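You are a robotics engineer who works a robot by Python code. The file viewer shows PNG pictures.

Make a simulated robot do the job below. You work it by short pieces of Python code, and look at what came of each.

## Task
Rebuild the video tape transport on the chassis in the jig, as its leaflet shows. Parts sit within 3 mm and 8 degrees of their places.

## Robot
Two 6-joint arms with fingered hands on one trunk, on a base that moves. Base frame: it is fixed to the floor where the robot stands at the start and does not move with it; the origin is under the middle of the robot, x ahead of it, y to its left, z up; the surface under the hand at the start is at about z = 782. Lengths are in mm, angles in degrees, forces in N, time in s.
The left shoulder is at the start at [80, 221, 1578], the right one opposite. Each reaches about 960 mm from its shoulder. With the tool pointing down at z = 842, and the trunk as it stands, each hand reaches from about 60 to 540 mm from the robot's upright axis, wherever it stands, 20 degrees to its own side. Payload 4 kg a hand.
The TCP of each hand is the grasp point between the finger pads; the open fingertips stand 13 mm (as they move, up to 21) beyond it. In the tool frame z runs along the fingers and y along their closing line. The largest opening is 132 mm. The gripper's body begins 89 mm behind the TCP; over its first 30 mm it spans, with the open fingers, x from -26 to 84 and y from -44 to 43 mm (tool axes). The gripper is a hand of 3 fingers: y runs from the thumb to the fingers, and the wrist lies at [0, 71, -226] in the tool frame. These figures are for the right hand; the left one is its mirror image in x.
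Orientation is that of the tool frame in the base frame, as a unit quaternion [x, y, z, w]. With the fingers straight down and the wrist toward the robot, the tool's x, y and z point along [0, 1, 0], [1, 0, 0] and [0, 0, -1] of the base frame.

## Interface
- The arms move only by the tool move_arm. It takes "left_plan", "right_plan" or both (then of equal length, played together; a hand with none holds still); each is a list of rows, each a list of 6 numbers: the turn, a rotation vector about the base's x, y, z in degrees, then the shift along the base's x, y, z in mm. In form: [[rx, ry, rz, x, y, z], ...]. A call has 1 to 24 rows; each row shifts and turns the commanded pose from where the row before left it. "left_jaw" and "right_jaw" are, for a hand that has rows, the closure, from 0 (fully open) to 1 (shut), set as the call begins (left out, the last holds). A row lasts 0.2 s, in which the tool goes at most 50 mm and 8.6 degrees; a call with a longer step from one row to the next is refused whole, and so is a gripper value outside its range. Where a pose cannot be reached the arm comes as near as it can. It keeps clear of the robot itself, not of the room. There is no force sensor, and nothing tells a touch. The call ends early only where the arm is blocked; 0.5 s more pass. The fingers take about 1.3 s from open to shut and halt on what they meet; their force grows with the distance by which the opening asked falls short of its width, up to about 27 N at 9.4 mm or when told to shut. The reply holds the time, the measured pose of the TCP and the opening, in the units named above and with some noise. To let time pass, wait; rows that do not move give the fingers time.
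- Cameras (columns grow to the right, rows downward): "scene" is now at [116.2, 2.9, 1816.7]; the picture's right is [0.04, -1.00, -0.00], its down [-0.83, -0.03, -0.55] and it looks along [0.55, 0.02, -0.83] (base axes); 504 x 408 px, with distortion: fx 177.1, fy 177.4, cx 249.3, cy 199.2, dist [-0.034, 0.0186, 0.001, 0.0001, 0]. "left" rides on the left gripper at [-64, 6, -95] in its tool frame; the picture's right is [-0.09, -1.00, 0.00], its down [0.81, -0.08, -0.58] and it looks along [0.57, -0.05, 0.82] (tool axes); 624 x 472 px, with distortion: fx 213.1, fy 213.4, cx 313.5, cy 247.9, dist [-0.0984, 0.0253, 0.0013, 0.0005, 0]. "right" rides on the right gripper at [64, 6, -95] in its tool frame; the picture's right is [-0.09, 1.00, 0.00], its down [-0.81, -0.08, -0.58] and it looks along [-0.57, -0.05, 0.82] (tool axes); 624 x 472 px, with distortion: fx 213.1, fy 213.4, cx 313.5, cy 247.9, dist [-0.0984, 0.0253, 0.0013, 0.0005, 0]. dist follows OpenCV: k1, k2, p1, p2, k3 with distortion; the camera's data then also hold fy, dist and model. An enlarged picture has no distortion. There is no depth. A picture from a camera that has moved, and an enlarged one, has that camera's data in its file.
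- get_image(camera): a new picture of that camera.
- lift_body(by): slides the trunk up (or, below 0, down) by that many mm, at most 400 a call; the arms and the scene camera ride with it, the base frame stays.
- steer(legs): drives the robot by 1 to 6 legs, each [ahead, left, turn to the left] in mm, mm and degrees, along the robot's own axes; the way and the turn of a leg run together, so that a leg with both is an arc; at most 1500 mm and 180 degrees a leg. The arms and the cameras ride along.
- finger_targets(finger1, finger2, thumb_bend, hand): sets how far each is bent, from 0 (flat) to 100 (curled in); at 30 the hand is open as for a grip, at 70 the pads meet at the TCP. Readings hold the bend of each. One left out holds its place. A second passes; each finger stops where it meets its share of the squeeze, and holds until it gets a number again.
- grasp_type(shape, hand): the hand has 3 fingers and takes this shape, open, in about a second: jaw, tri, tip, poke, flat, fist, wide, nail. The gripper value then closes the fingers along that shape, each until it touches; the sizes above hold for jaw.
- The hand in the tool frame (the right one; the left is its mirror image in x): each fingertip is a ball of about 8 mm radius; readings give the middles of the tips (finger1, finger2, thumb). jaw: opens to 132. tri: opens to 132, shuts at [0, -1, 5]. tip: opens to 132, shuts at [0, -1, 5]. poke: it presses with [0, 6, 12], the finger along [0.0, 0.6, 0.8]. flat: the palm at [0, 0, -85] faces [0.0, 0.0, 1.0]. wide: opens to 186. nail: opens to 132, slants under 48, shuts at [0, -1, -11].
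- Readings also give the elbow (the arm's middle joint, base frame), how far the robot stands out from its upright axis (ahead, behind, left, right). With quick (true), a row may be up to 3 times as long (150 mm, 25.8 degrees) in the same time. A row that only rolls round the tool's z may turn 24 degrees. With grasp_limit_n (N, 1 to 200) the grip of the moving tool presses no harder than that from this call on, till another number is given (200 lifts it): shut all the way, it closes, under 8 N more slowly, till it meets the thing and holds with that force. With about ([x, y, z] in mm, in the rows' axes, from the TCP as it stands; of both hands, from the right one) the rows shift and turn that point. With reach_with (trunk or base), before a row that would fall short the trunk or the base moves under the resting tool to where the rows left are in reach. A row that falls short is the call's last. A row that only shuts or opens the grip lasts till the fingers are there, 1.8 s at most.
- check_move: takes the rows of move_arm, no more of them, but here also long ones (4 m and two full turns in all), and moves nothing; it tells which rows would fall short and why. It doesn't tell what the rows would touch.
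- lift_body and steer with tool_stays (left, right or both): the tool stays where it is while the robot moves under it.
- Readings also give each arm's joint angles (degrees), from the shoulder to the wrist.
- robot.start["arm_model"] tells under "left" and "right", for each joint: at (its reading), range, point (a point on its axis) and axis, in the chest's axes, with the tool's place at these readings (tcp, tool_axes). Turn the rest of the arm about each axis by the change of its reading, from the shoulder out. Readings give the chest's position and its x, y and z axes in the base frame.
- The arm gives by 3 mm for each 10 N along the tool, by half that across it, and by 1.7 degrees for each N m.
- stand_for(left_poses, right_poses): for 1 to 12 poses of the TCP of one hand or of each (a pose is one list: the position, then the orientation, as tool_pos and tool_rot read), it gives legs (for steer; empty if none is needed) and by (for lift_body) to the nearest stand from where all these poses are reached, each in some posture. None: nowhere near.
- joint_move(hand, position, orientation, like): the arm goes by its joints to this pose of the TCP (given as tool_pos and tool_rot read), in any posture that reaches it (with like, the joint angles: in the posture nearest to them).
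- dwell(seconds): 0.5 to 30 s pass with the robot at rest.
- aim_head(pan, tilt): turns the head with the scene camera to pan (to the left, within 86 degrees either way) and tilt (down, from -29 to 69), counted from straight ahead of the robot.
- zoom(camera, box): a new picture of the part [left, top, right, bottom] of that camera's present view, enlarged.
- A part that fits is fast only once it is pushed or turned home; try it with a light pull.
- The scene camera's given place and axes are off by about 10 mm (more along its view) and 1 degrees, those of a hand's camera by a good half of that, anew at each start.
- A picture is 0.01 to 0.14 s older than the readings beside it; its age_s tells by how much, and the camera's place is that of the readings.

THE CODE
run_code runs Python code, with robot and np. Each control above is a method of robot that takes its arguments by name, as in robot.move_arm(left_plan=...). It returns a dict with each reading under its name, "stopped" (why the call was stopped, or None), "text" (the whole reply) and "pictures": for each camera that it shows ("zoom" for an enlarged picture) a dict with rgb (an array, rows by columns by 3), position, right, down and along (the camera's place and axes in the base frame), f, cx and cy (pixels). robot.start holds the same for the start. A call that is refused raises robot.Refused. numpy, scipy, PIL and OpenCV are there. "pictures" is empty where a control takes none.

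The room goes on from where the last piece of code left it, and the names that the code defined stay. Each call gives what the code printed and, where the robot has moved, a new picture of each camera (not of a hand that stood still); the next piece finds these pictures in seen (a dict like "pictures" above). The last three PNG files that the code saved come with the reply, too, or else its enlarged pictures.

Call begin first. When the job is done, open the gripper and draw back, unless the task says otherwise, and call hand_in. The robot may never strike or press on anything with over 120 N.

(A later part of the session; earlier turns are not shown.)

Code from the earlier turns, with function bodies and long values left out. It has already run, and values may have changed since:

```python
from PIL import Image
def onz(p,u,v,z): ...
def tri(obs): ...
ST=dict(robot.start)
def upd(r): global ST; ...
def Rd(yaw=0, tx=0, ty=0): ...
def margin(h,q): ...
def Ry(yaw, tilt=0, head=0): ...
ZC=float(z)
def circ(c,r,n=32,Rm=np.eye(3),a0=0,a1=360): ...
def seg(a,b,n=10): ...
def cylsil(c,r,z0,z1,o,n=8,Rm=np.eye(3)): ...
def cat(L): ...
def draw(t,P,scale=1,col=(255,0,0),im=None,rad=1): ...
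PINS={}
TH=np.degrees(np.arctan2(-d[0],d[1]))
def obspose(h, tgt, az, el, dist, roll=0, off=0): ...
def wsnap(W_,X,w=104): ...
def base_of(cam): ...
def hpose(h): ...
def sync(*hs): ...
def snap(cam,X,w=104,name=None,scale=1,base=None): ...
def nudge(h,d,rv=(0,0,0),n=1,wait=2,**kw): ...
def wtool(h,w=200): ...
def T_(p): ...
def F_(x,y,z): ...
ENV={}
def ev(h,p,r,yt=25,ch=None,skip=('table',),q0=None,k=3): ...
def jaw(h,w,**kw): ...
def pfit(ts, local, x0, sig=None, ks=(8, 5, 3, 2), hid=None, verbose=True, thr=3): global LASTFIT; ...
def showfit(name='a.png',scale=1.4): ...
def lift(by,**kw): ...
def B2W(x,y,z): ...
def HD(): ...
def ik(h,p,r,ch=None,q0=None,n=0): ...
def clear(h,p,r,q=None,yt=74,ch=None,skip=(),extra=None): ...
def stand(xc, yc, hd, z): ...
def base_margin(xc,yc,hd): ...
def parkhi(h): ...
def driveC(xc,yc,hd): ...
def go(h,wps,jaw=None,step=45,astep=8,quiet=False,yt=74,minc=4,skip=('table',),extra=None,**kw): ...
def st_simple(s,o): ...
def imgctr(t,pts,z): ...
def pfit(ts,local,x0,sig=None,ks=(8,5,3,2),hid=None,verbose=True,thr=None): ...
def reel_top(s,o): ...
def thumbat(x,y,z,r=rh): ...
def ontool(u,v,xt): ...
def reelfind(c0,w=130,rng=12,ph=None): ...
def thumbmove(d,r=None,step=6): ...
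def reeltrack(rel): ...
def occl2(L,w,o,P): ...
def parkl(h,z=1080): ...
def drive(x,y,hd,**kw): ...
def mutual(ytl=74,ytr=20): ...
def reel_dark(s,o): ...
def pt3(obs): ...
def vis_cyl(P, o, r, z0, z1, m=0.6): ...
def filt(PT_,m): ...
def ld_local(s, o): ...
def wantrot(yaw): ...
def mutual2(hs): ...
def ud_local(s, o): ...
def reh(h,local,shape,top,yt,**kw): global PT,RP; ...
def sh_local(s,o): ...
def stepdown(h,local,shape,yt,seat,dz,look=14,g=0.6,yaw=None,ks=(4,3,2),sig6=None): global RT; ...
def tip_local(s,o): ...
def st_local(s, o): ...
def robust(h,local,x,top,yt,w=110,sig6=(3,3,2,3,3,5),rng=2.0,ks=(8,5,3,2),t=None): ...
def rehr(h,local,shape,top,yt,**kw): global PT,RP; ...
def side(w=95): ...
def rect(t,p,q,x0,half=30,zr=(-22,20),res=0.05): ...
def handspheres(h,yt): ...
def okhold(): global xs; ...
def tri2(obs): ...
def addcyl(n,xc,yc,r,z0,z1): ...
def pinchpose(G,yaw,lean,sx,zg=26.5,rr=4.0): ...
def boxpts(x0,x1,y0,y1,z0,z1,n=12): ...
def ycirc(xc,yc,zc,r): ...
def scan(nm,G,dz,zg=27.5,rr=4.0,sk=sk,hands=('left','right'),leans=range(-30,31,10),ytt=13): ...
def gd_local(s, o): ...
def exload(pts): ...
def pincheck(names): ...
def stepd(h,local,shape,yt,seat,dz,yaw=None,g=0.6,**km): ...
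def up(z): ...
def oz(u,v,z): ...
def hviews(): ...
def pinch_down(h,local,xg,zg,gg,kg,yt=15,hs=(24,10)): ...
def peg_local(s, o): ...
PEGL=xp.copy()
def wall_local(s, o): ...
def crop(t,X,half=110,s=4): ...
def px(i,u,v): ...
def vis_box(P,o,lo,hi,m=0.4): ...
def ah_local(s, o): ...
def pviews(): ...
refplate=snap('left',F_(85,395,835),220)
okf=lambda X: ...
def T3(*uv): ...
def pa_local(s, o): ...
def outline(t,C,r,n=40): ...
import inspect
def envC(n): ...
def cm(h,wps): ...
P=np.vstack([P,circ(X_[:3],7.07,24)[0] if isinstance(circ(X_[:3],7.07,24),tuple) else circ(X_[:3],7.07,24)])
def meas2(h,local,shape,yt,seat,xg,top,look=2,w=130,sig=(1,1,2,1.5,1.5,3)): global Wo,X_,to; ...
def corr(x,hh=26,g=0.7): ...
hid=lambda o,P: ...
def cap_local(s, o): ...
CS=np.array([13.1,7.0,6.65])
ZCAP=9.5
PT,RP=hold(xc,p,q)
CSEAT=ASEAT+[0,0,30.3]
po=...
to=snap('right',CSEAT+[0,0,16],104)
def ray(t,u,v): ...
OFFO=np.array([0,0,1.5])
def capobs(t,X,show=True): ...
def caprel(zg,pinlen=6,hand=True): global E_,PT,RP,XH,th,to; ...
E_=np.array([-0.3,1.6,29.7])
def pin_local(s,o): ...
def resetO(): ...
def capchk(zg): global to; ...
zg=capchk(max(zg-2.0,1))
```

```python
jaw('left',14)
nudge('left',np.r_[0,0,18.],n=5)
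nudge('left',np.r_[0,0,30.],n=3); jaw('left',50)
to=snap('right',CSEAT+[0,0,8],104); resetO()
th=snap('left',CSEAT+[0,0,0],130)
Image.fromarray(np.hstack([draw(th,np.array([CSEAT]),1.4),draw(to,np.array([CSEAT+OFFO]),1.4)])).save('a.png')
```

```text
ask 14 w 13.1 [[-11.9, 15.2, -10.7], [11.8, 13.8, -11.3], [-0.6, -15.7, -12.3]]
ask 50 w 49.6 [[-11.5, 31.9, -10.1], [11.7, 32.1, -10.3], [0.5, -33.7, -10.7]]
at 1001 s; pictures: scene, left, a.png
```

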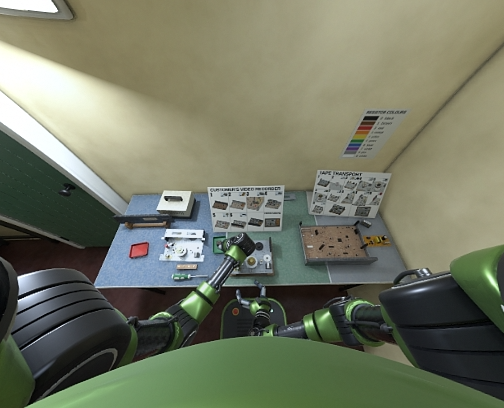

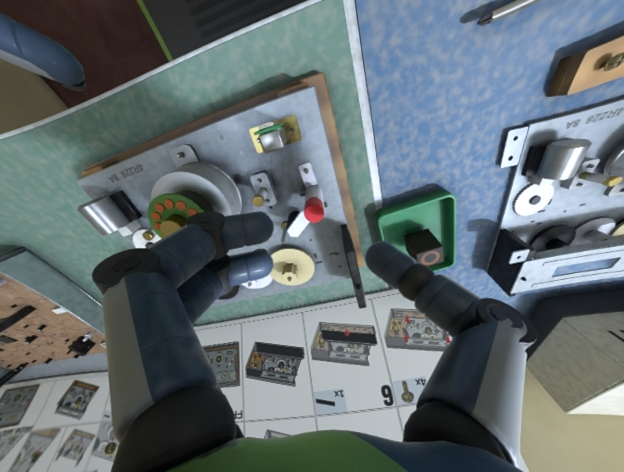

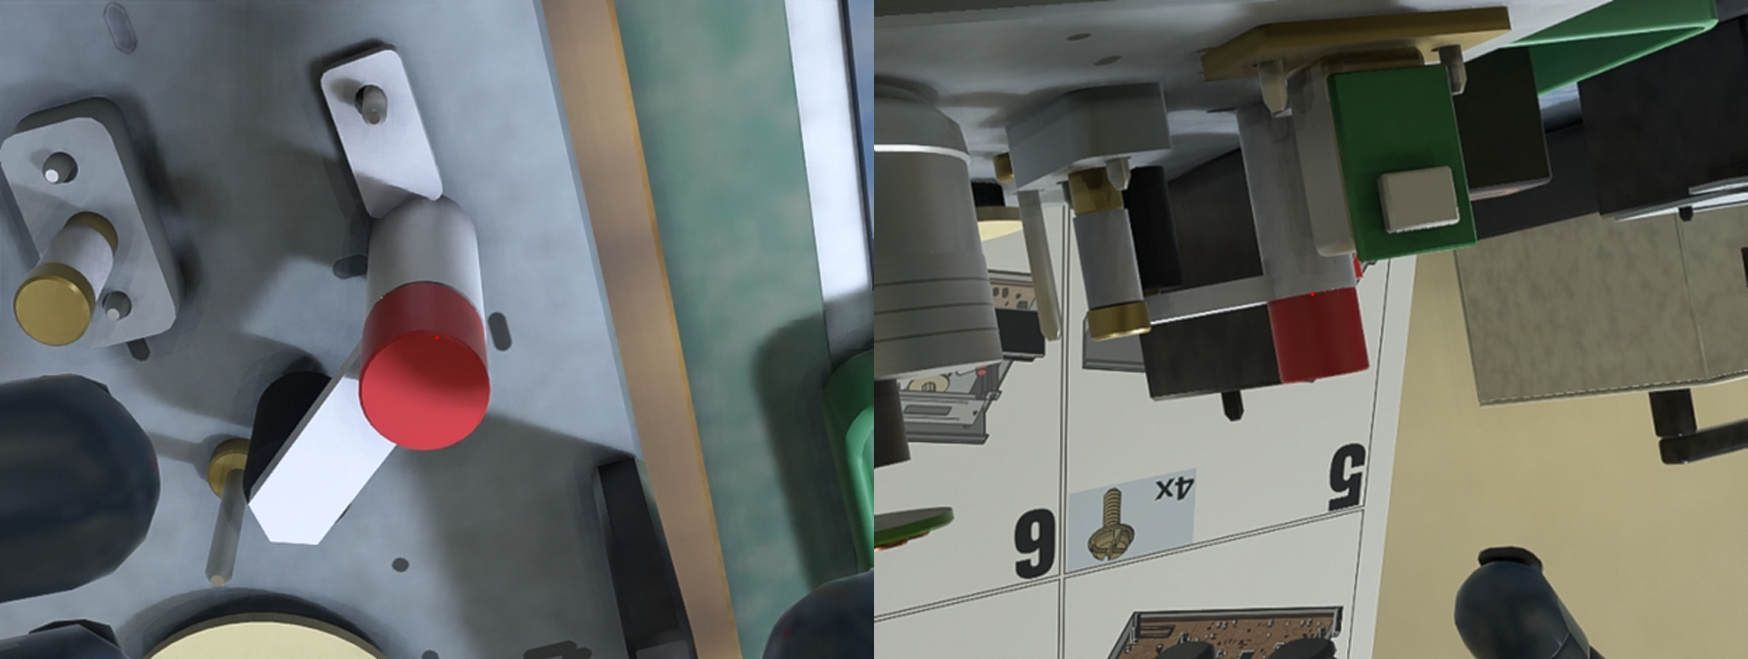

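```python
addcyl('redcap',-70.7,90.9,7.2,ZC+30,ZC+43.6)
go('right',[po,([520,-470,1000],Ry(120,25,30))],step=35,yt=48,skip=())
upd(robot.grasp_type(shape='jaw',hand='left')) if False else None
import types
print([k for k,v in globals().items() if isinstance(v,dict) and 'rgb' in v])
import os; print(sorted(f for f in os.listdir('.') if not f[0].isdigit())[:100])
```

```text
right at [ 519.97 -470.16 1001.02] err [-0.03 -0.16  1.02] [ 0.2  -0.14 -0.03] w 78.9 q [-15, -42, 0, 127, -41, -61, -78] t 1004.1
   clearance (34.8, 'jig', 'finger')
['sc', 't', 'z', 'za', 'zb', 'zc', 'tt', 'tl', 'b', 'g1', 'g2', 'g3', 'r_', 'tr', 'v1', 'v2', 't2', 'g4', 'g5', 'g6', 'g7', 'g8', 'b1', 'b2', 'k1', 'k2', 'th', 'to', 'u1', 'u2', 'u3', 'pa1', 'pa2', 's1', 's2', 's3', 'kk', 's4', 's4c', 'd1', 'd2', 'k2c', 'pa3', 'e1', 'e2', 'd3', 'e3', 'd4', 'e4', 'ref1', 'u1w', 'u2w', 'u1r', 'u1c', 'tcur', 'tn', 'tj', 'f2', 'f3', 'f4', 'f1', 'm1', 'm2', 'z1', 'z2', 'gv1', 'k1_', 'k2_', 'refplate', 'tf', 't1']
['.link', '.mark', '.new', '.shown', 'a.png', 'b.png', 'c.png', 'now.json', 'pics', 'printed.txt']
at 1004 s; pictures: scene, right
```

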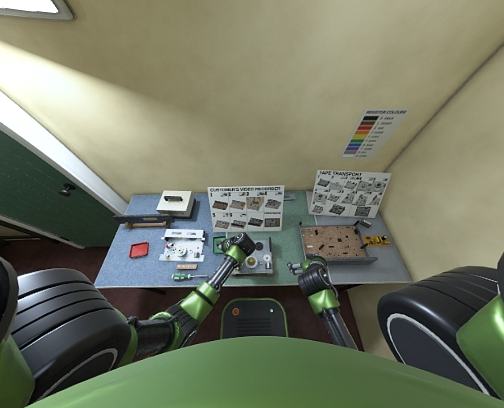

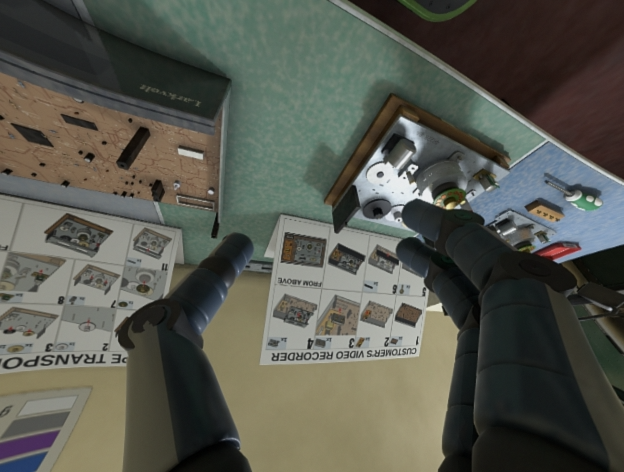

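```python
Image.fromarray(refplate['rgb']).resize((1248,944),Image.LANCZOS).save('a.png')
z=robot.zoom(camera='scene',box=[305,165,395,225])['pictures']['zoom']
Image.fromarray(z['rgb']).resize((z['rgb'].shape[1]*2,z['rgb'].shape[0]*2),Image.LANCZOS).save('b.png')
z=robot.zoom(camera='right',box=[20,190,190,318])['pictures']['zoom']
Image.fromarray(z['rgb'][::-1,::-1]).resize((z['rgb'].shape[1]*2,z['rgb'].shape[0]*2),Image.LANCZOS).save('c.png')
```

```text
at 1004 s; pictures: a.png, b.png, c.png
```

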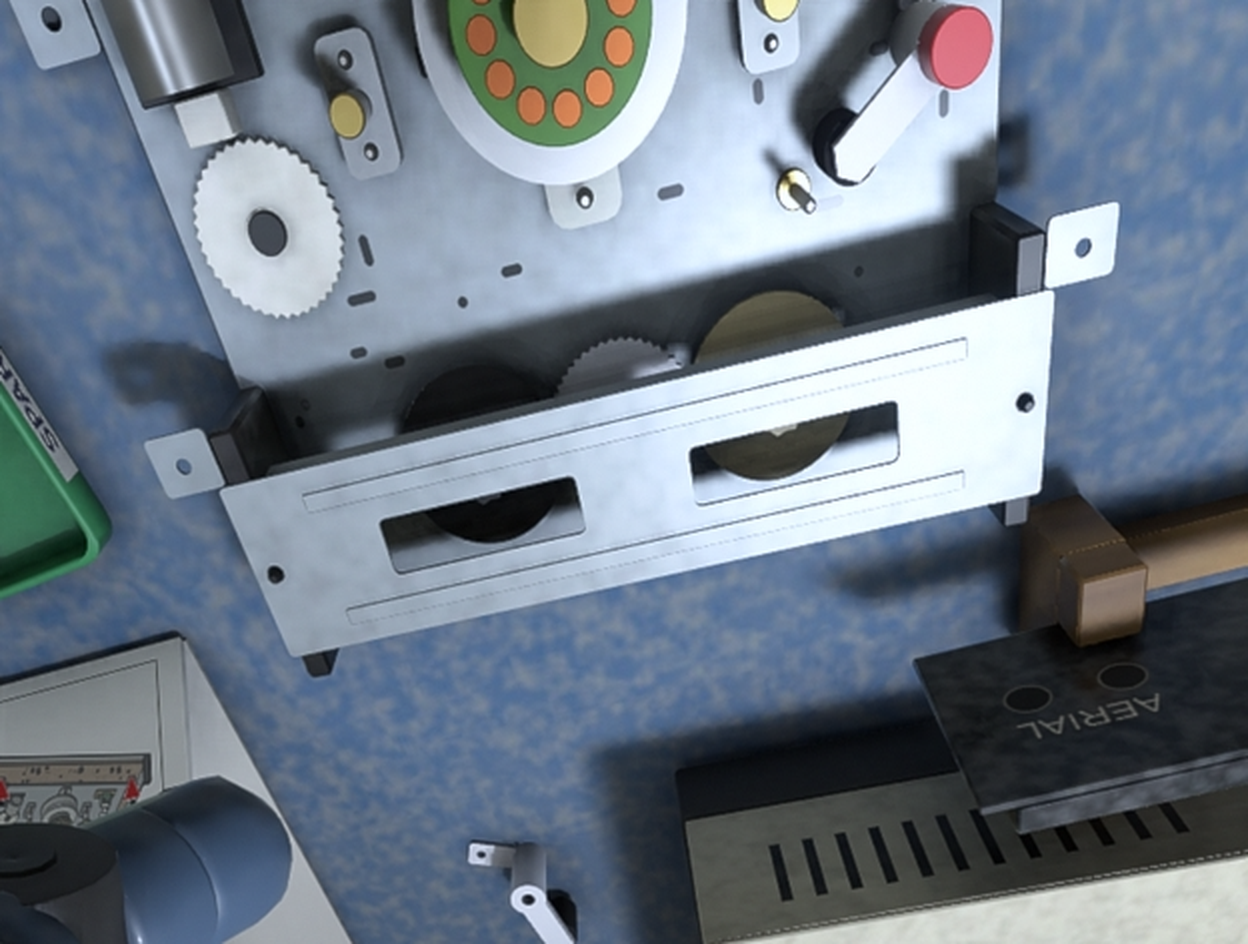

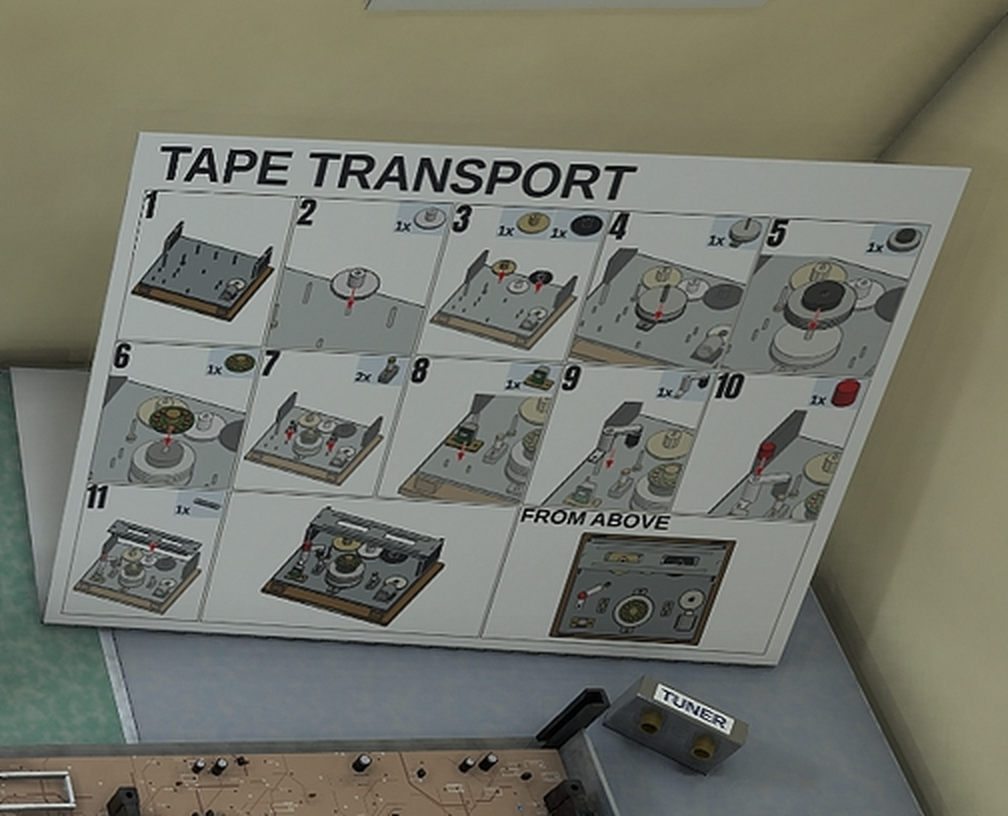

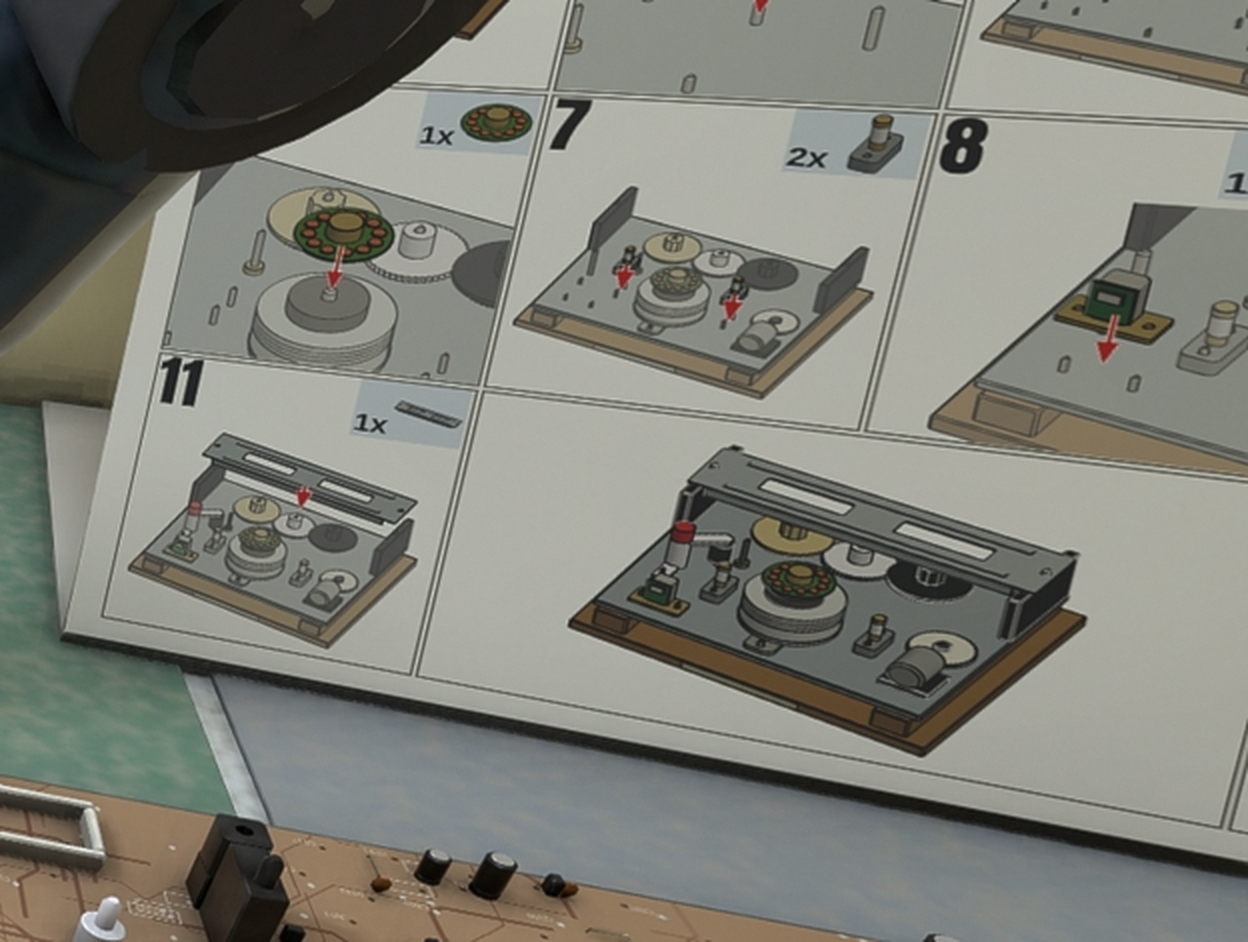

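```python
sync(); p,q=hpose('left')
go('left',[(p+[0,0,50],q),(B2W(370,330,1060),Ry(HD()-112,15,HD()))],step=35,yt=('n',33))
upd(robot.grasp_type(shape='jaw',hand='left')); sync(); jaw('left',40)
print(PEGL,PINS.keys())
PR0=F_(6.28,-109.26,863)
for az,el in [(20,35),(-15,30),(50,25)]:
    po=obspose('right',PR0,az,el,230,0); print(az,el,ev('right',*po,48,k=2))
```

```text
left at [ 541.78   73.2  1058.44] err [-1.13  0.59 -1.56] [-0.09 -0.03  0.12] w 49.3 q [12, -25, 0, 130, -32, -70, -117] t 1006.6
   clearance (49.8, 'sthub2', 'finger')
ask 40 w 38.7 [[-11.7, 27.5, 4.6], [11.6, 27.7, 5.2], [-0.3, -27.3, 5.4]]
[ 638.34 -133.9   860.     -0.     -0.      0.      1.92    0.99    5.94] dict_keys(['reelL', 'idler', 'reelR', 'drumB', 'drumF', 'gLB', 'gLF', 'gRB', 'gRF', 'armP', 'armF', 'headL', 'headR'])
20 35 ([-38, -22, 0, 106, -46, -83, -60], [(64.8, 'motor2', 'finger'), (64.8, 'motor3', 'finger')])
-15 30 ([-51, -6, 0, 90, -39, -114, -22], [(26.7, 'sthub3', 'finger'), (26.7, 'sthub4', 'finger')])
50 25 ([-3, -30, 0, 105, -25, -27, -109], [(71.5, 'motor4', 'finger'), (71.5, 'motor5', 'finger')])
at 1010 s; pictures: scene, left
```

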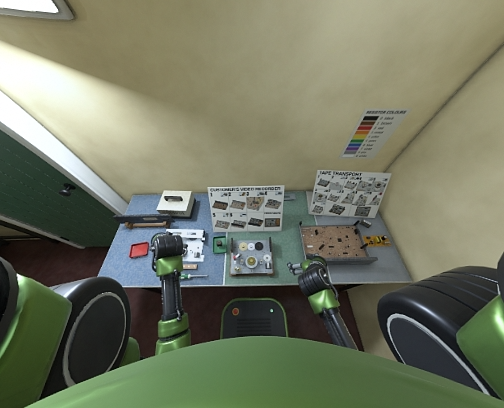

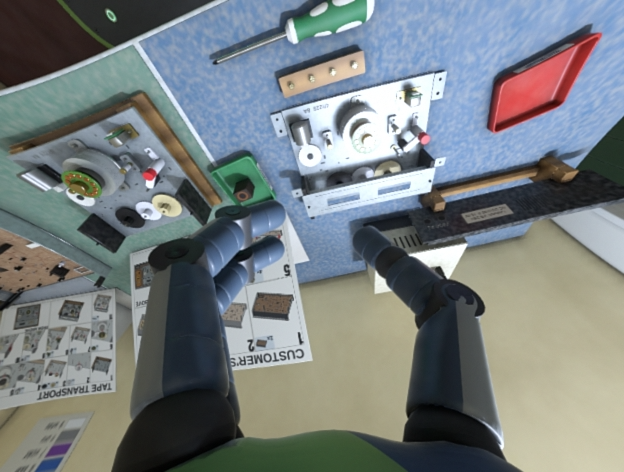

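```python
VP=[]
for az,el in [(50,28),(10,40)]:
    po=obspose('right',PR0,az,el,240,0); go('right',[po],step=35,yt=48)
    W_=wtool('right',150); VP.append(wsnap(W_,PR0,104)); print(W_['n'])
def peg_local(s,o):
    d=o[:2]/np.linalg.norm(o[:2]); 
    return cat(cylsil([0,0,0],s[0],1.0,s[2]-2.3,o,5)+[circ([0,0,s[2]],s[1],10)])
PEGR=pfit(VP,peg_local,np.r_[PR0[:2],860,0,0,0,1.92,0.99,5.94],[2,2,1,.001,.001,.001,.001,.001,.001],(8,5,3,2),None,True)
print(PEGR,T_(PEGR[:3]),np.linalg.norm(PEGR[:2]-PEGL[:2])); showfit('a.png')
```

```text
right at [ 577.12 -433.7   922.28] err [ 2.27  1.48 -0.2 ] [-0.34  0.01 -0.09] w 78.9 q [-5, -31, 0, 108, -27, -32, -109] t 1012.1
   clearance (81.7, 'vcrfront', 'finger')
6
right at [ 555.53 -361.13  941.35] err [ 1.22  1.57 -3.56] [-0.31  0.16 -0.22] w 78.9 q [-41, -16, 0, 105, -43, -99, -57] t 1013.9
   clearance (71.3, 'motor3', 'finger')
13
pose [ 653.02 -351.83  860.52   -0.     -0.      0.      1.92    0.99    5.94] sd [0.13 0.09 0.12 0.   0.   0.  ] n [20, 16] med px 0.25 inl 0.78
[ 653.02 -351.83  860.52   -0.     -0.      0.      1.92    0.99    5.94] [   6.02 -109.16  860.52] 218.42217973294265
at 1014 s; pictures: scene, right, a.png
```

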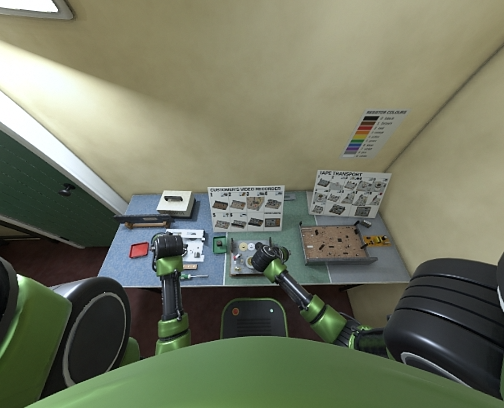

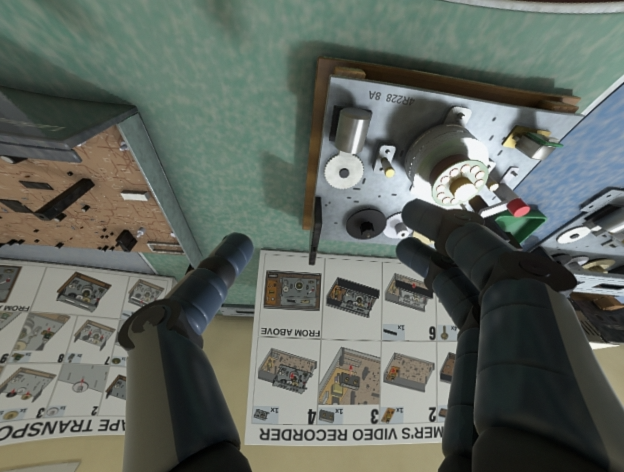

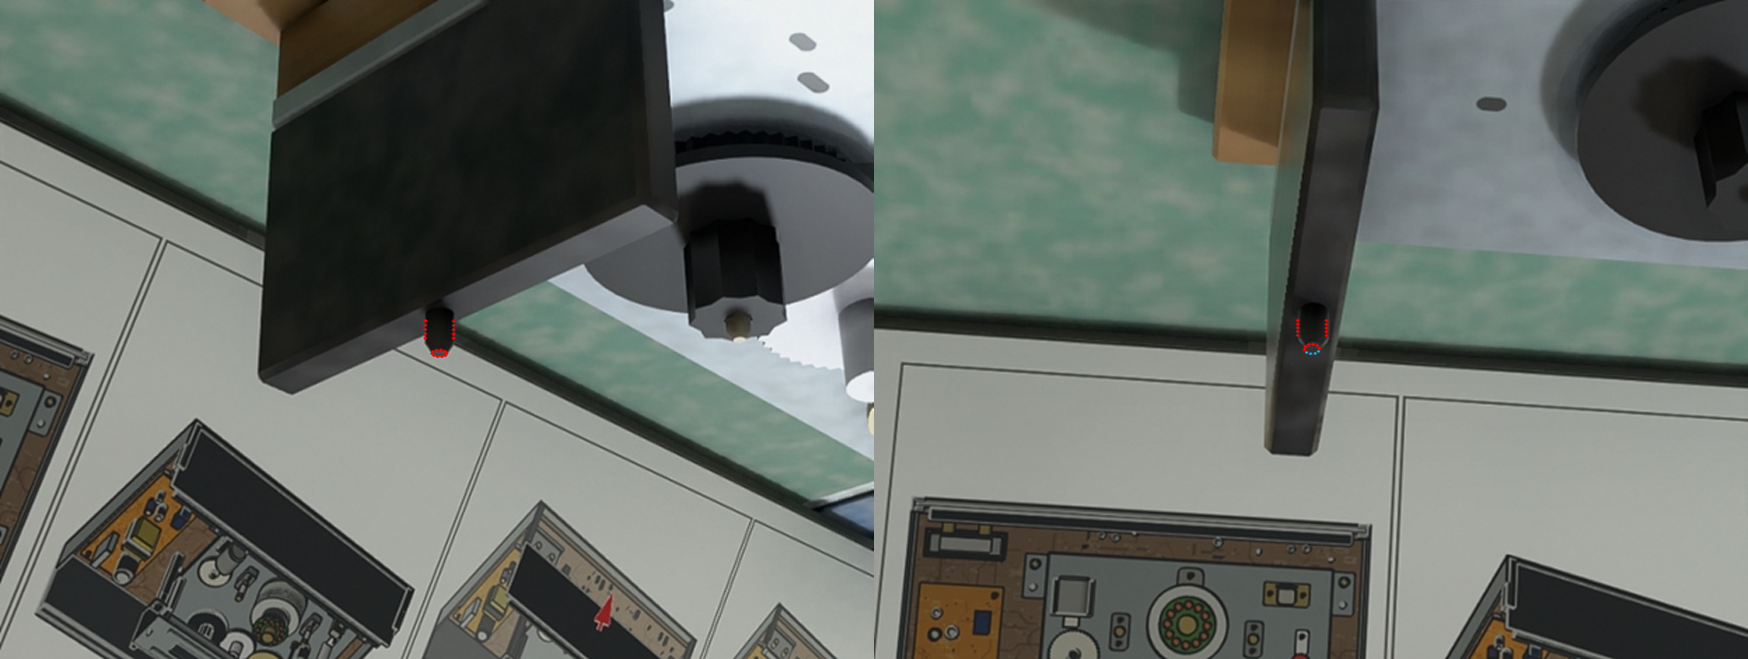

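```python
for n in ['s1board','s2board','s2base','s1base']:
    c,Rm,hs=ENV[n]; print(n); print(np.round([T_(c+Rm@(hs*np.array([i,j,k]))) for i in(-1,1) for j in(-1,1) for k in(-1,1)]))
q0=ST['right_joint angles']
tg=[(F_(363,-250,795),Ry(184,20,4)),(F_(363,-250,900),Ry(184,20,4)),(F_(290,-290,795),Rd(150)),(F_(290,-290,900),Rd(150)),(F_(250,-280,795),Rd(110))]
for st_ in [(-300,-230,0),(-260,-230,0),(-260,-300,0),(-300,-300,0),(-260,-150,0),(-220,-200,0)]:
  for z in (1578,1500):
    ch=stand(*st_,z); out=[]
    for p,r in tg:
        s=ik('right',p,r,ch,q0=q0)
        out.append((round(margin('right',s[0])),clear('right',p,r,s[0],12,ch,('table',))[0][:2]) if s else None)
    print(st_,z,round(base_margin(*st_)),out)
```

```text
s1board
[[ 106. -188.  783.]
 [ 258. -188. 1053.]
 [ 106.  234.  783.]
 [ 258.  234. 1053.]
 [ 111. -188.  780.]
 [ 264. -188. 1050.]
 [ 111.  234.  780.]
 [ 264.  234. 1050.]]
s2board
[[ 182. -802.  783.]
 [ 334. -815. 1053.]
 [ 219. -382.  783.]
 [ 371. -395. 1053.]
 [ 188. -803.  780.]
 [ 340. -816. 1050.]
 [ 224. -382.  780.]
 [ 376. -395. 1050.]]
s2base
[[ 184. -802.  782.]
 [ 184. -802.  785.]
 [ 220. -382.  782.]
 [ 220. -382.  785.]
 [ 375. -819.  782.]
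 [ 375. -819.  785.]
 [ 412. -399.  782.]
 [ 412. -399.  785.]]
s1base
[[ 107. -188.  782.]
 [ 107. -188.  785.]
 [ 107.  234.  782.]
 [ 107.  234.  785.]
 [ 299. -188.  782.]
 [ 299. -188.  785.]
 [ 299.  234.  782.]
 [ 299.  234.  785.]]
(-300, -230, 0) 1578 165 [None, (44, (0.7, 'wall')), None, (53, (47.6, 's1board')), None]
(-300, -230, 0) 1500 165 [(31, (0.7, 'wall')), (39, (0.7, 'wall')), (44, (12.8, 's1board')), (44, (46.6, 's1board')), (35, (-23.1, 's1board'))]
(-260, -230, 0) 1578 125 [None, (56, (0.7, 'wall')), None, (52, (47.6, 's1board')), None]
(-260, -230, 0) 1500 125 [(47, (0.7, 'wall')), (39, (0.7, 'wall')), (56, (12.6, 's1board')), (41, (46.6, 's1board')), (30, (-23.4, 's1board'))]
(-260, -300, 0) 1578 125 [None, (45, (0.7, 'wall')), None, (50, (48.5, 's1board')), None]
(-260, -300, 0) 1500 125 [(32, (0.7, 'wall')), (50, (0.7, 'wall')), (45, (14.3, 's1board')), (38, (47.3, 's1board')), (30, (-21.7, 's1board'))]
(-300, -300, 0) 1578 165 [None, (28, (0.7, 'wall')), None, (41, (48.7, 's1board')), None]
(-300, -300, 0) 1500 165 [None, (51, (0.7, 'wall')), (28, (15.1, 's1board')), (42, (47.3, 's1board')), None]
(-260, -150, 0) 1578 125 [None, (42, (0.7, 'wall')), (35, (13.8, 's1board')), (55, (46.6, 's1board')), (29, (-22.3, 's1board'))]
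(-260, -150, 0) 1500 125 [(55, (0.7, 'wall')), (24, (0.7, 'wall')), (59, (10.8, 's1board')), (45, (46.0, 's1board')), (33, (-25.0, 's1board'))]
(-220, -200, 0) 1578 85 [(23, (0.7, 'wall')), (54, (0.7, 'wall')), (43, (14.7, 's1board')), (51, (47.2, 's1board')), (37, (-21.5, 's1board'))]
(-220, -200, 0) 1500 85 [(60, (0.7, 'wall')), (36, (0.7, 'wall')), (55, (12.0, 's1board')), (40, (46.5, 's1board')), (27, (-23.9, 's1board'))]
at 1014 s; pictures: none, as the robot has not moved
```

```python
go('right',[(F_(-60,-120,1100),Ry(150,20,20))],step=35,yt=48)
go('left',[(B2W(350,300,1130),Ry(HD()-112,25,HD()))],step=35,yt=30)
pl,ql=hpose('left'); pr,qr=hpose('right')
for s,dz in [(0,0),(.33,0),(.66,0),(1,0),(1,-78)]:
    d=F_(190*s,-190*s,0)-F_(0,0,0)+[0,0,dz]; ch=stand(-450+190*s,-10-190*s,0,1578+dz)
    print(s,dz,clear('left',pl+d,ql,ST['left_joint angles'],30,ch,('table',))[:1],clear('right',pr+d,qr,ST['right_joint angles'],48,ch,('table',))[:1])
```

```text
right at [ 589.16 -366.69 1097.07] err [ 1.26  0.47 -2.93] [-0.43 -0.02 -0.1 ] w 78.9 q [-36, -24, 0, 133, -45, -77, -107] t 1015.7
   clearance (86.6, 'stat2', 'finger')
left at [ 526.93   41.09 1130.27] err [ 1.71 -0.    0.27] [-0.36 -0.04  0.08] w 38.7 q [4, -34, 0, 144, -36, -70, -108] t 1016.9
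   clearance (212.4, 'other', 'finger')
0 0 [(268.5, 'other', 'finger')] [(211.4, 'sthub3', 'finger')]
0.33 0 [(263.6, 'pegL', 'finger')] [(203.9, 's1board', 'finger')]
0.66 0 [(215.3, 's1board', 'finger')] [(169.5, 's1board', 'finger')]
1 0 [(159.1, 's1board', 'finger')] [(165.7, 's1board', 'finger')]
1 -78 [(120.7, 's1board', 'finger')] [(133.2, 's1board', 'finger')]
at 1017 s; pictures: scene, right, left
```

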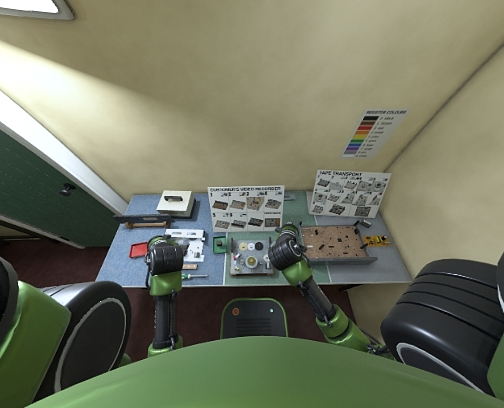

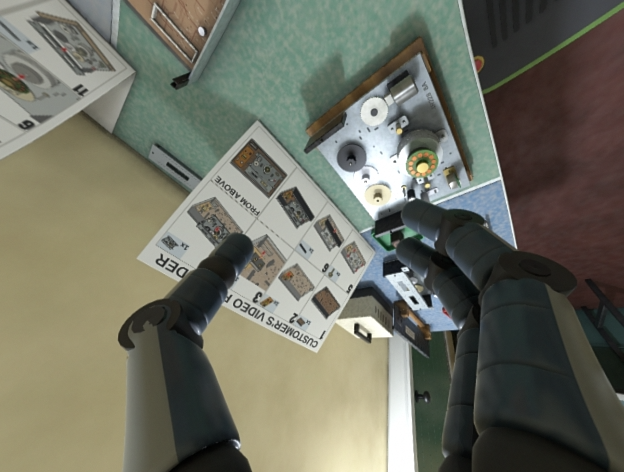

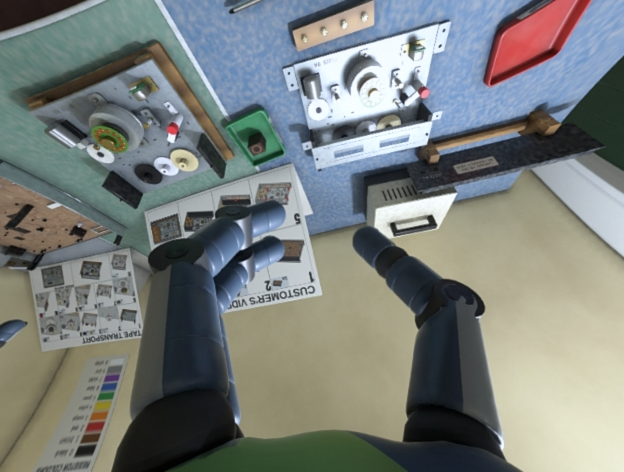

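```python
driveC(-400,-200,0); driveC(-278,-200,0); sync()
lift(-78)
for w in [(F_(250,-290,1000),Ry(150,15,4)),(F_(300,-285,930),Ry(175,20,4)),(F_(290,-270,900),Ry(184,15,4))]:
    print(ev('right',*w,48))
```

```text
base [245.7, -469.2, 4.0] t 1019.1 L [ 584.   -148.8  1129.38] R [ 643.08 -556.22 1096.66]
base [381.4, -462.7, 4.0] t 1021.0 L [ 720.96 -138.8  1128.77] R [ 778.   -547.41 1095.62]
chest [381.4, -462.2, 1494.9] L [ 718.15 -139.23 1051.99] R [ 776.98 -547.06 1019.33]
([-27, 0, 0, 110, -42, -76, -118], [(53.2, 's1board', 'finger'), (78.9, 's2board', 'finger'), (107.9, 'wall', 'finger')])
([-23, 0, 0, 95, -36, -46, -134], [(51.9, 'wall', 'finger'), (54.0, 's1board', 'palm'), (73.0, 's2board', 'camera')])
([-23, 1, 0, 91, -27, -43, -146], [(41.2, 's1board', 'palm'), (57.9, 'wall', 'finger'), (62.5, 's2board', 'camera')])
at 1022 s; pictures: scene, right, left
```

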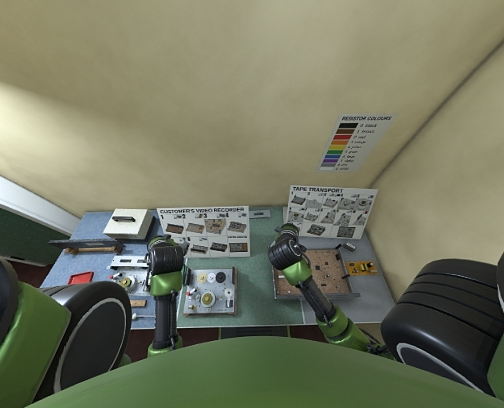

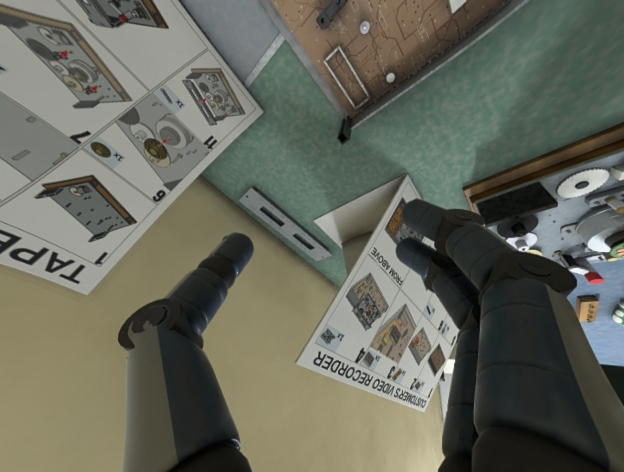

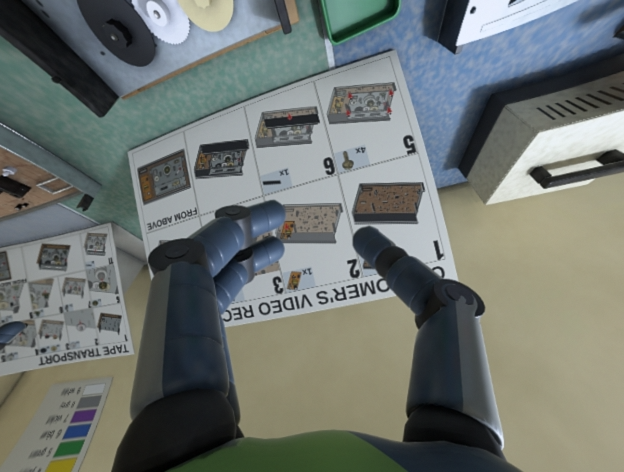

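```python
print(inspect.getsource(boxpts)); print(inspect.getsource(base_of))
def envpts(names): return np.vstack([boxpts(n) for n in names])
go('right',[(F_(250,-290,1000),Ry(150,15,4))],step=30,yt=48)
pv1=snap('right',F_(340,-240,792),330)
go('right',[(F_(300,-285,930),Ry(175,20,4))],step=30,yt=48)
pv2=snap('right',F_(345,-230,792),400)
wl_=np.array([F_(410,y,782) for y in np.arange(-420,0,8)])
P=np.vstack([envpts(['s1base','s1board','s2base','s2board']),wl_])
Image.fromarray(draw(pv1,P,1.8)).save('a.png'); Image.fromarray(draw(pv2,P,1.8)).save('b.png')
```

```text
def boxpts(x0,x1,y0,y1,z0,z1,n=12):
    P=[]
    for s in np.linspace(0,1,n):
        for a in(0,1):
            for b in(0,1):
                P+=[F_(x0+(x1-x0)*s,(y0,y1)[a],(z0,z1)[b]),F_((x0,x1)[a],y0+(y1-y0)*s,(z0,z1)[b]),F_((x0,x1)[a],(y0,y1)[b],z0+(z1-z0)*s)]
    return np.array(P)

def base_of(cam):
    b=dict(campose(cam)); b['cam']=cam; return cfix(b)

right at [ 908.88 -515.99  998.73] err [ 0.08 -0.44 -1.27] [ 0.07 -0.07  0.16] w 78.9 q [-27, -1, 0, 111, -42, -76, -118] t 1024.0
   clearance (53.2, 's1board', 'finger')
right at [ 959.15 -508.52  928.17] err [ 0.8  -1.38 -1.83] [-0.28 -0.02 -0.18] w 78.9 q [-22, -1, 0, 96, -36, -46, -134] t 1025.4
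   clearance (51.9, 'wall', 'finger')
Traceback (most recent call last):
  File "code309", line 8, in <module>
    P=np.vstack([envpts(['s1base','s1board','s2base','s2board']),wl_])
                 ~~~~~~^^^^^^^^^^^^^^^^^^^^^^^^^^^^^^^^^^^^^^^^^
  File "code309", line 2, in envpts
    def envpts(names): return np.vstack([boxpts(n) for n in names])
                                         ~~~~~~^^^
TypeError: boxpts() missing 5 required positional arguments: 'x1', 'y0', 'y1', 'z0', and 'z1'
at 1025 s; pictures: scene, right, 3796_zoom.png, 3801_zoom.png
```

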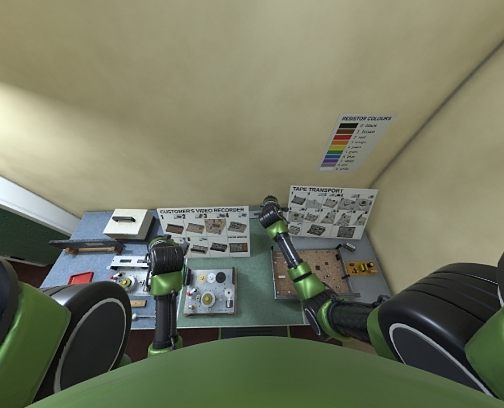

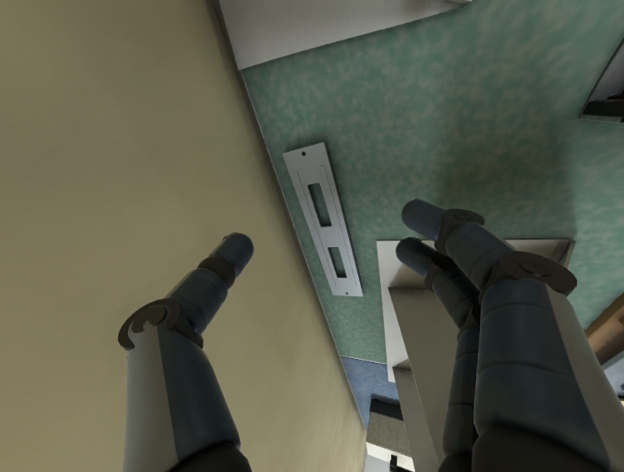

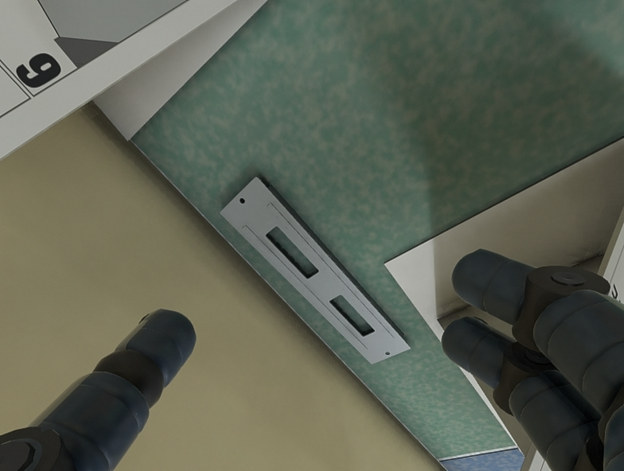

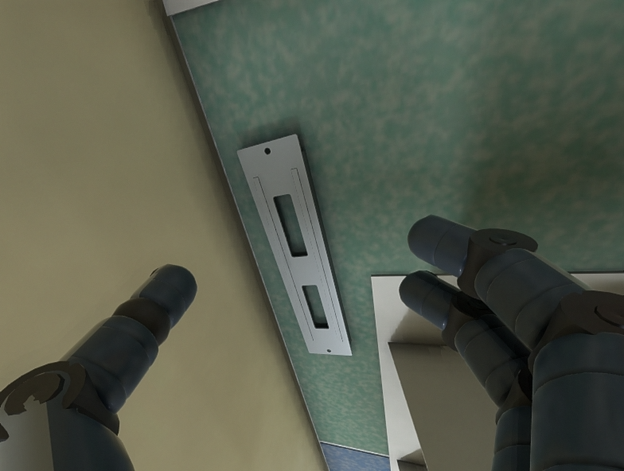

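```python
def envpts(names,n=25):
    P=[]
    for nm in names:
        c,Rm,hs=ENV[nm]
        for ax in range(3):
            o=[k for k in range(3) if k!=ax]
            for a in(-1,1):
                for b in(-1,1):
                    for s in np.linspace(-1,1,n):
                        v=np.zeros(3); v[ax]=s; v[o[0]]=a; v[o[1]]=b; P.append(c+Rm@(hs*v))
    return np.array(P)
P=np.vstack([envpts(['s1base','s1board','s2base','s2board','s1strut']),wl_ if 'wl_' in globals() else np.array([F_(410,y,782) for y in np.arange(-420,0,8)])])
Image.fromarray(draw(pv1,P,1.8)).save('a.png'); Image.fromarray(draw(pv2,P,1.8)).save('b.png')
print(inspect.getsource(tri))
for nm,a,b in [('R front',(259,176),(297,134)),('R back',(220,212),(237,151)),('L front',(409,349),(352,355)),('L back',(371,363),(310,353)),('holeR',(242,200.5),(267.5,151)),('holeL',(387.5,353),(329,350.5)),('s1corner',(385,263),(370.5,276)),('strut',(438,320),(389,342))]:
    X=tri([(pv1,*a),(pv2,*b)]); print(nm,X, T_(X[0] if isinstance(X,tuple) else X))
```

```text
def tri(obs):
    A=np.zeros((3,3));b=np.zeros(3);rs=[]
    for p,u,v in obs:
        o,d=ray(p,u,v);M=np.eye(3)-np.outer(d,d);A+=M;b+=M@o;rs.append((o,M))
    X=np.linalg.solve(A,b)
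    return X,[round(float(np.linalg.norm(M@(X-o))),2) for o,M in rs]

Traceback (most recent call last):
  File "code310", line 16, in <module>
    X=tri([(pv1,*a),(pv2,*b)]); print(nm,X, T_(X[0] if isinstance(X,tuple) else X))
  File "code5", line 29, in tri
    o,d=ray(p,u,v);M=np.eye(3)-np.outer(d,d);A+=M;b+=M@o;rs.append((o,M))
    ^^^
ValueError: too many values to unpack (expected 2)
at 1025 s; pictures: a.png, b.png
```

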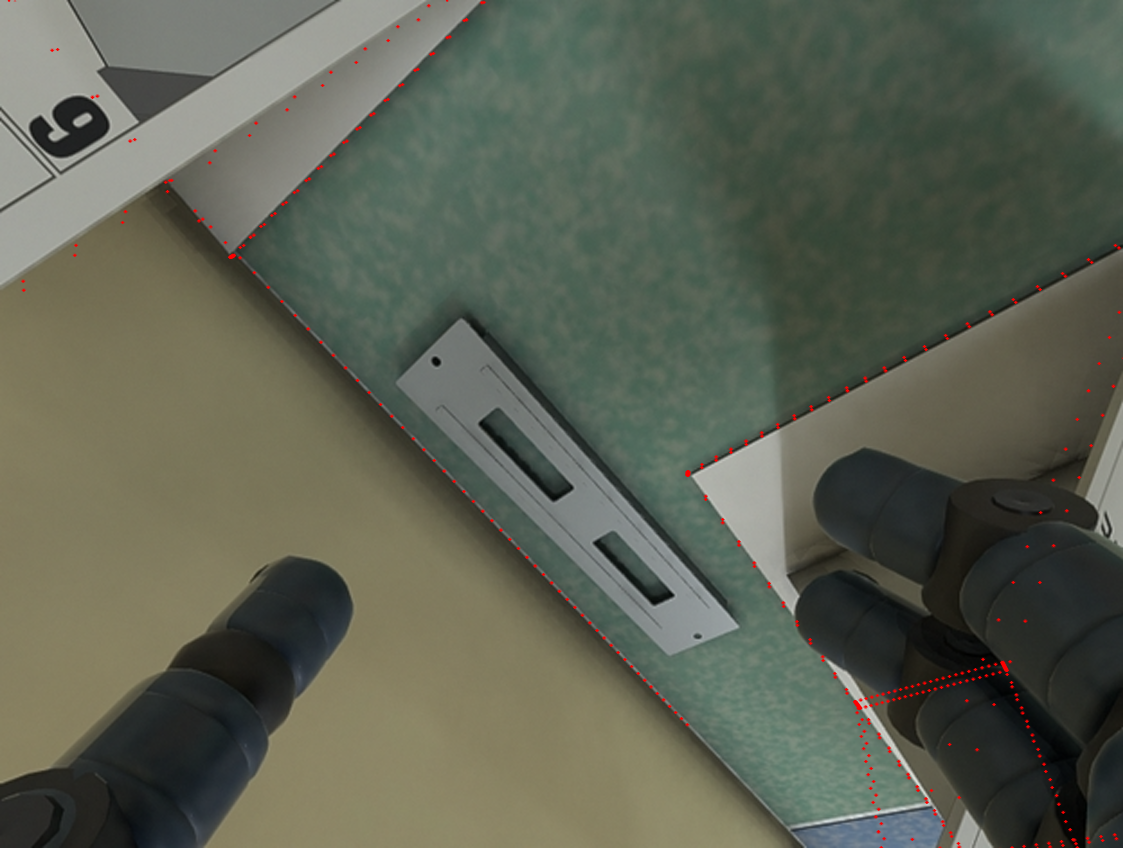

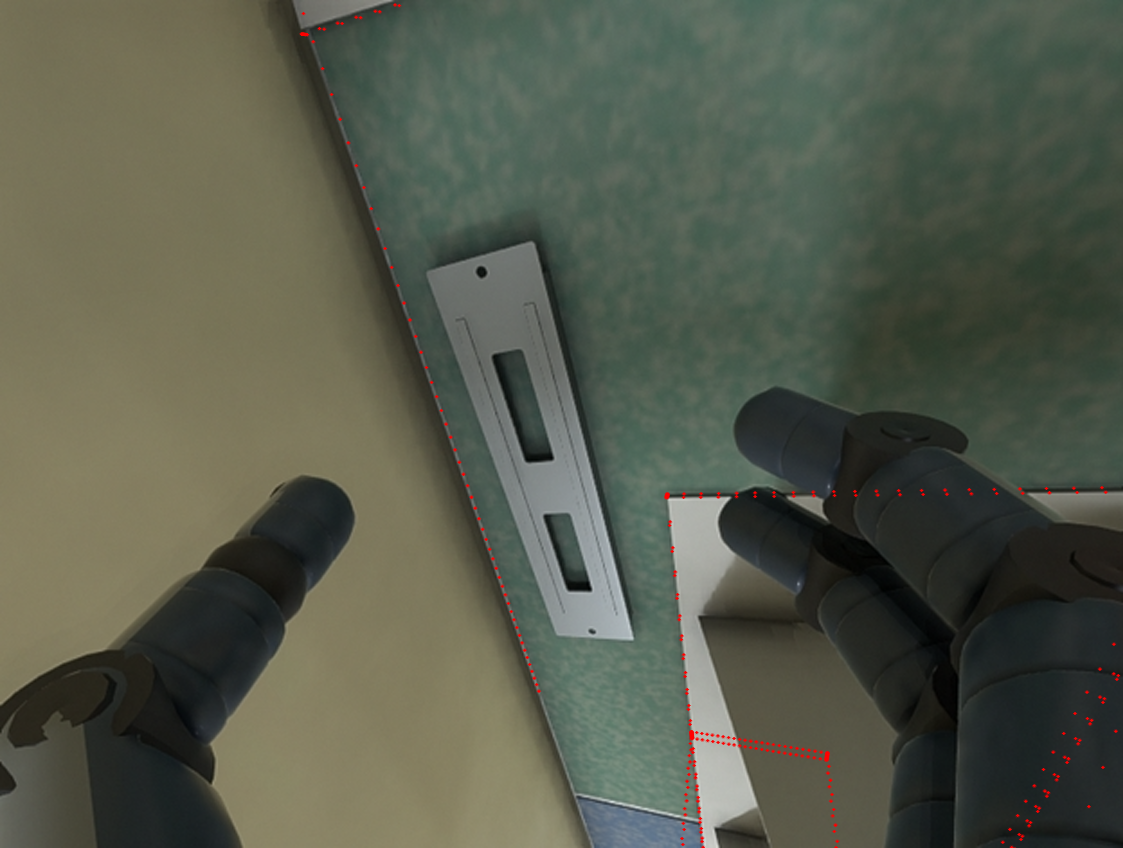

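```python
import linecache
L=linecache.getlines('code5'); j=[k for k,l in enumerate(L) if l.startswith('def ray(')][0]; k=j+1
while L[k].startswith(' '): k+=1
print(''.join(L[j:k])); exec(''.join(L[j:k]))
for nm,a,b in [('R front',(259,176),(297,134)),('R back',(220,212),(237,151)),('L front',(409,349),(352,355)),('L back',(371,363),(310,353)),('holeR',(242,200.5),(267.5,151)),('holeL',(387.5,353),(329,350.5)),('s1corner',(385,263),(370.5,276)),('strut',(438,320),(389,342))]:
    X=tri([(pv1,*a),(pv2,*b)]); print(nm,T_(X[0]),X[1])
for nm,a in [('w1',(523,350)),('w2',(492,355)),('w3',(528,463)),('w4',(554,459)),('w5',(566,512)),('w6',(543,515)),('w7',(567,591)),('w8',(591,591)),('hR',(482,272)),('hL',(592,631)),('c1',(534,241)),('c2',(427,272)),('c3',(557,635)),('c4',(634,640))]:
    print(nm,T_(onz(pv2,a[0]/1.8,a[1]/1.8,792.5)))
```

```text
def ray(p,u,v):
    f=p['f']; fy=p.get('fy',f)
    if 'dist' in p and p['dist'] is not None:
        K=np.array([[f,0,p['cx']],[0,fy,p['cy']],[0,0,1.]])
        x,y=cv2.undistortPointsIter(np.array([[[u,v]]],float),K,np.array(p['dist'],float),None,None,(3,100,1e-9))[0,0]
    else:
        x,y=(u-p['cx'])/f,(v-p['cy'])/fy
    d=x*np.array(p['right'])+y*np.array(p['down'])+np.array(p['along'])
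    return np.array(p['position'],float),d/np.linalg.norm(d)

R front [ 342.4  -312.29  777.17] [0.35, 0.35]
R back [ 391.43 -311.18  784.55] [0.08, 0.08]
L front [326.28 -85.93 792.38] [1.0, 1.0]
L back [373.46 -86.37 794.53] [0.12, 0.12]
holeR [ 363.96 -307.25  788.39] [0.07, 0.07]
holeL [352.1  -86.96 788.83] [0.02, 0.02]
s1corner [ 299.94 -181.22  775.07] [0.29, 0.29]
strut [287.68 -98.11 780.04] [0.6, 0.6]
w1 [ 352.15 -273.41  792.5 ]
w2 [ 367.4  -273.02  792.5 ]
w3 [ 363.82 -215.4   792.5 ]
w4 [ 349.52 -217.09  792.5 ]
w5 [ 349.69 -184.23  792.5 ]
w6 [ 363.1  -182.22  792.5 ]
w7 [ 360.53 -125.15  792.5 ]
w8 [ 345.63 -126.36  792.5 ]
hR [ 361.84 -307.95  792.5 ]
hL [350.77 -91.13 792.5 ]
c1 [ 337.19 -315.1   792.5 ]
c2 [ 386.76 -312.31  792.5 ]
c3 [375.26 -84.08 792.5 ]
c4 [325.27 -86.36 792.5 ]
at 1025 s; pictures: none, as the robot has not moved
```

```python
def rrect(cy,hx,hy,z,n=(3,8),m=2.5):
    return [seg([k*hx,cy-hy+m,z],[k*hx,cy+hy-m,z],n[1]) for k in(1,-1)]+[seg([-hx+m,cy+k*hy,z],[hx-m,cy+k*hy,z],n[0]) for k in(1,-1)]
def pl_local(s,o):
    # origin: centre of the top face; y along the plate. s: half length, half width, hole y, hole r, window half width, window centre, window half length
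    out=rrect(0,s[1],s[0],0,(8,30),3)
    for k in(1,-1): out+=rrect(k*s[5],s[4],s[6],0)+[circ([0,k*s[2],0],s[3],10)]
    return cat(out)
PS=np.array([114.5,25,109.2,2.4,7.3,45.5,28.5])
xp=np.r_[F_(356.3,-199.5,792.5),0,0,TH+2.9,PS]
pv3=snap('right',F_(358,-230,792),230)
xp=pfit([pv3],pl_local,xp,[3,3,2,.001,.001,2,1,1,.001,.3,1,1,1],(8,5,3,2),None,True); print(xp,T_(xp[:3])); showfit('a.png',2)
upd(robot.grasp_type(shape='poke',hand='right')); print(ST['right_fingertips'],ST['right_bend'])
```

```text
pose [1009.46 -417.37  791.37    0.     -0.      6.88  115.28   25.34  109.2     2.3     7.93   45.52   29.15] sd [0.16 0.24 0.37 0.   0.   0.05] n [140] med px 0.06 inl 1.00
[1009.46 -417.37  791.37    0.     -0.      6.88  115.28   25.34  109.2     2.3     7.93   45.52   29.15] [ 357.14 -198.94  791.37]
[[11.4, 11.7, -19.9], [-12.0, 12.4, -20.0], [0.1, 25.1, -12.5]] [75.0, 75.0, 74.0]
at 1027 s; pictures: scene, right, a.png
```

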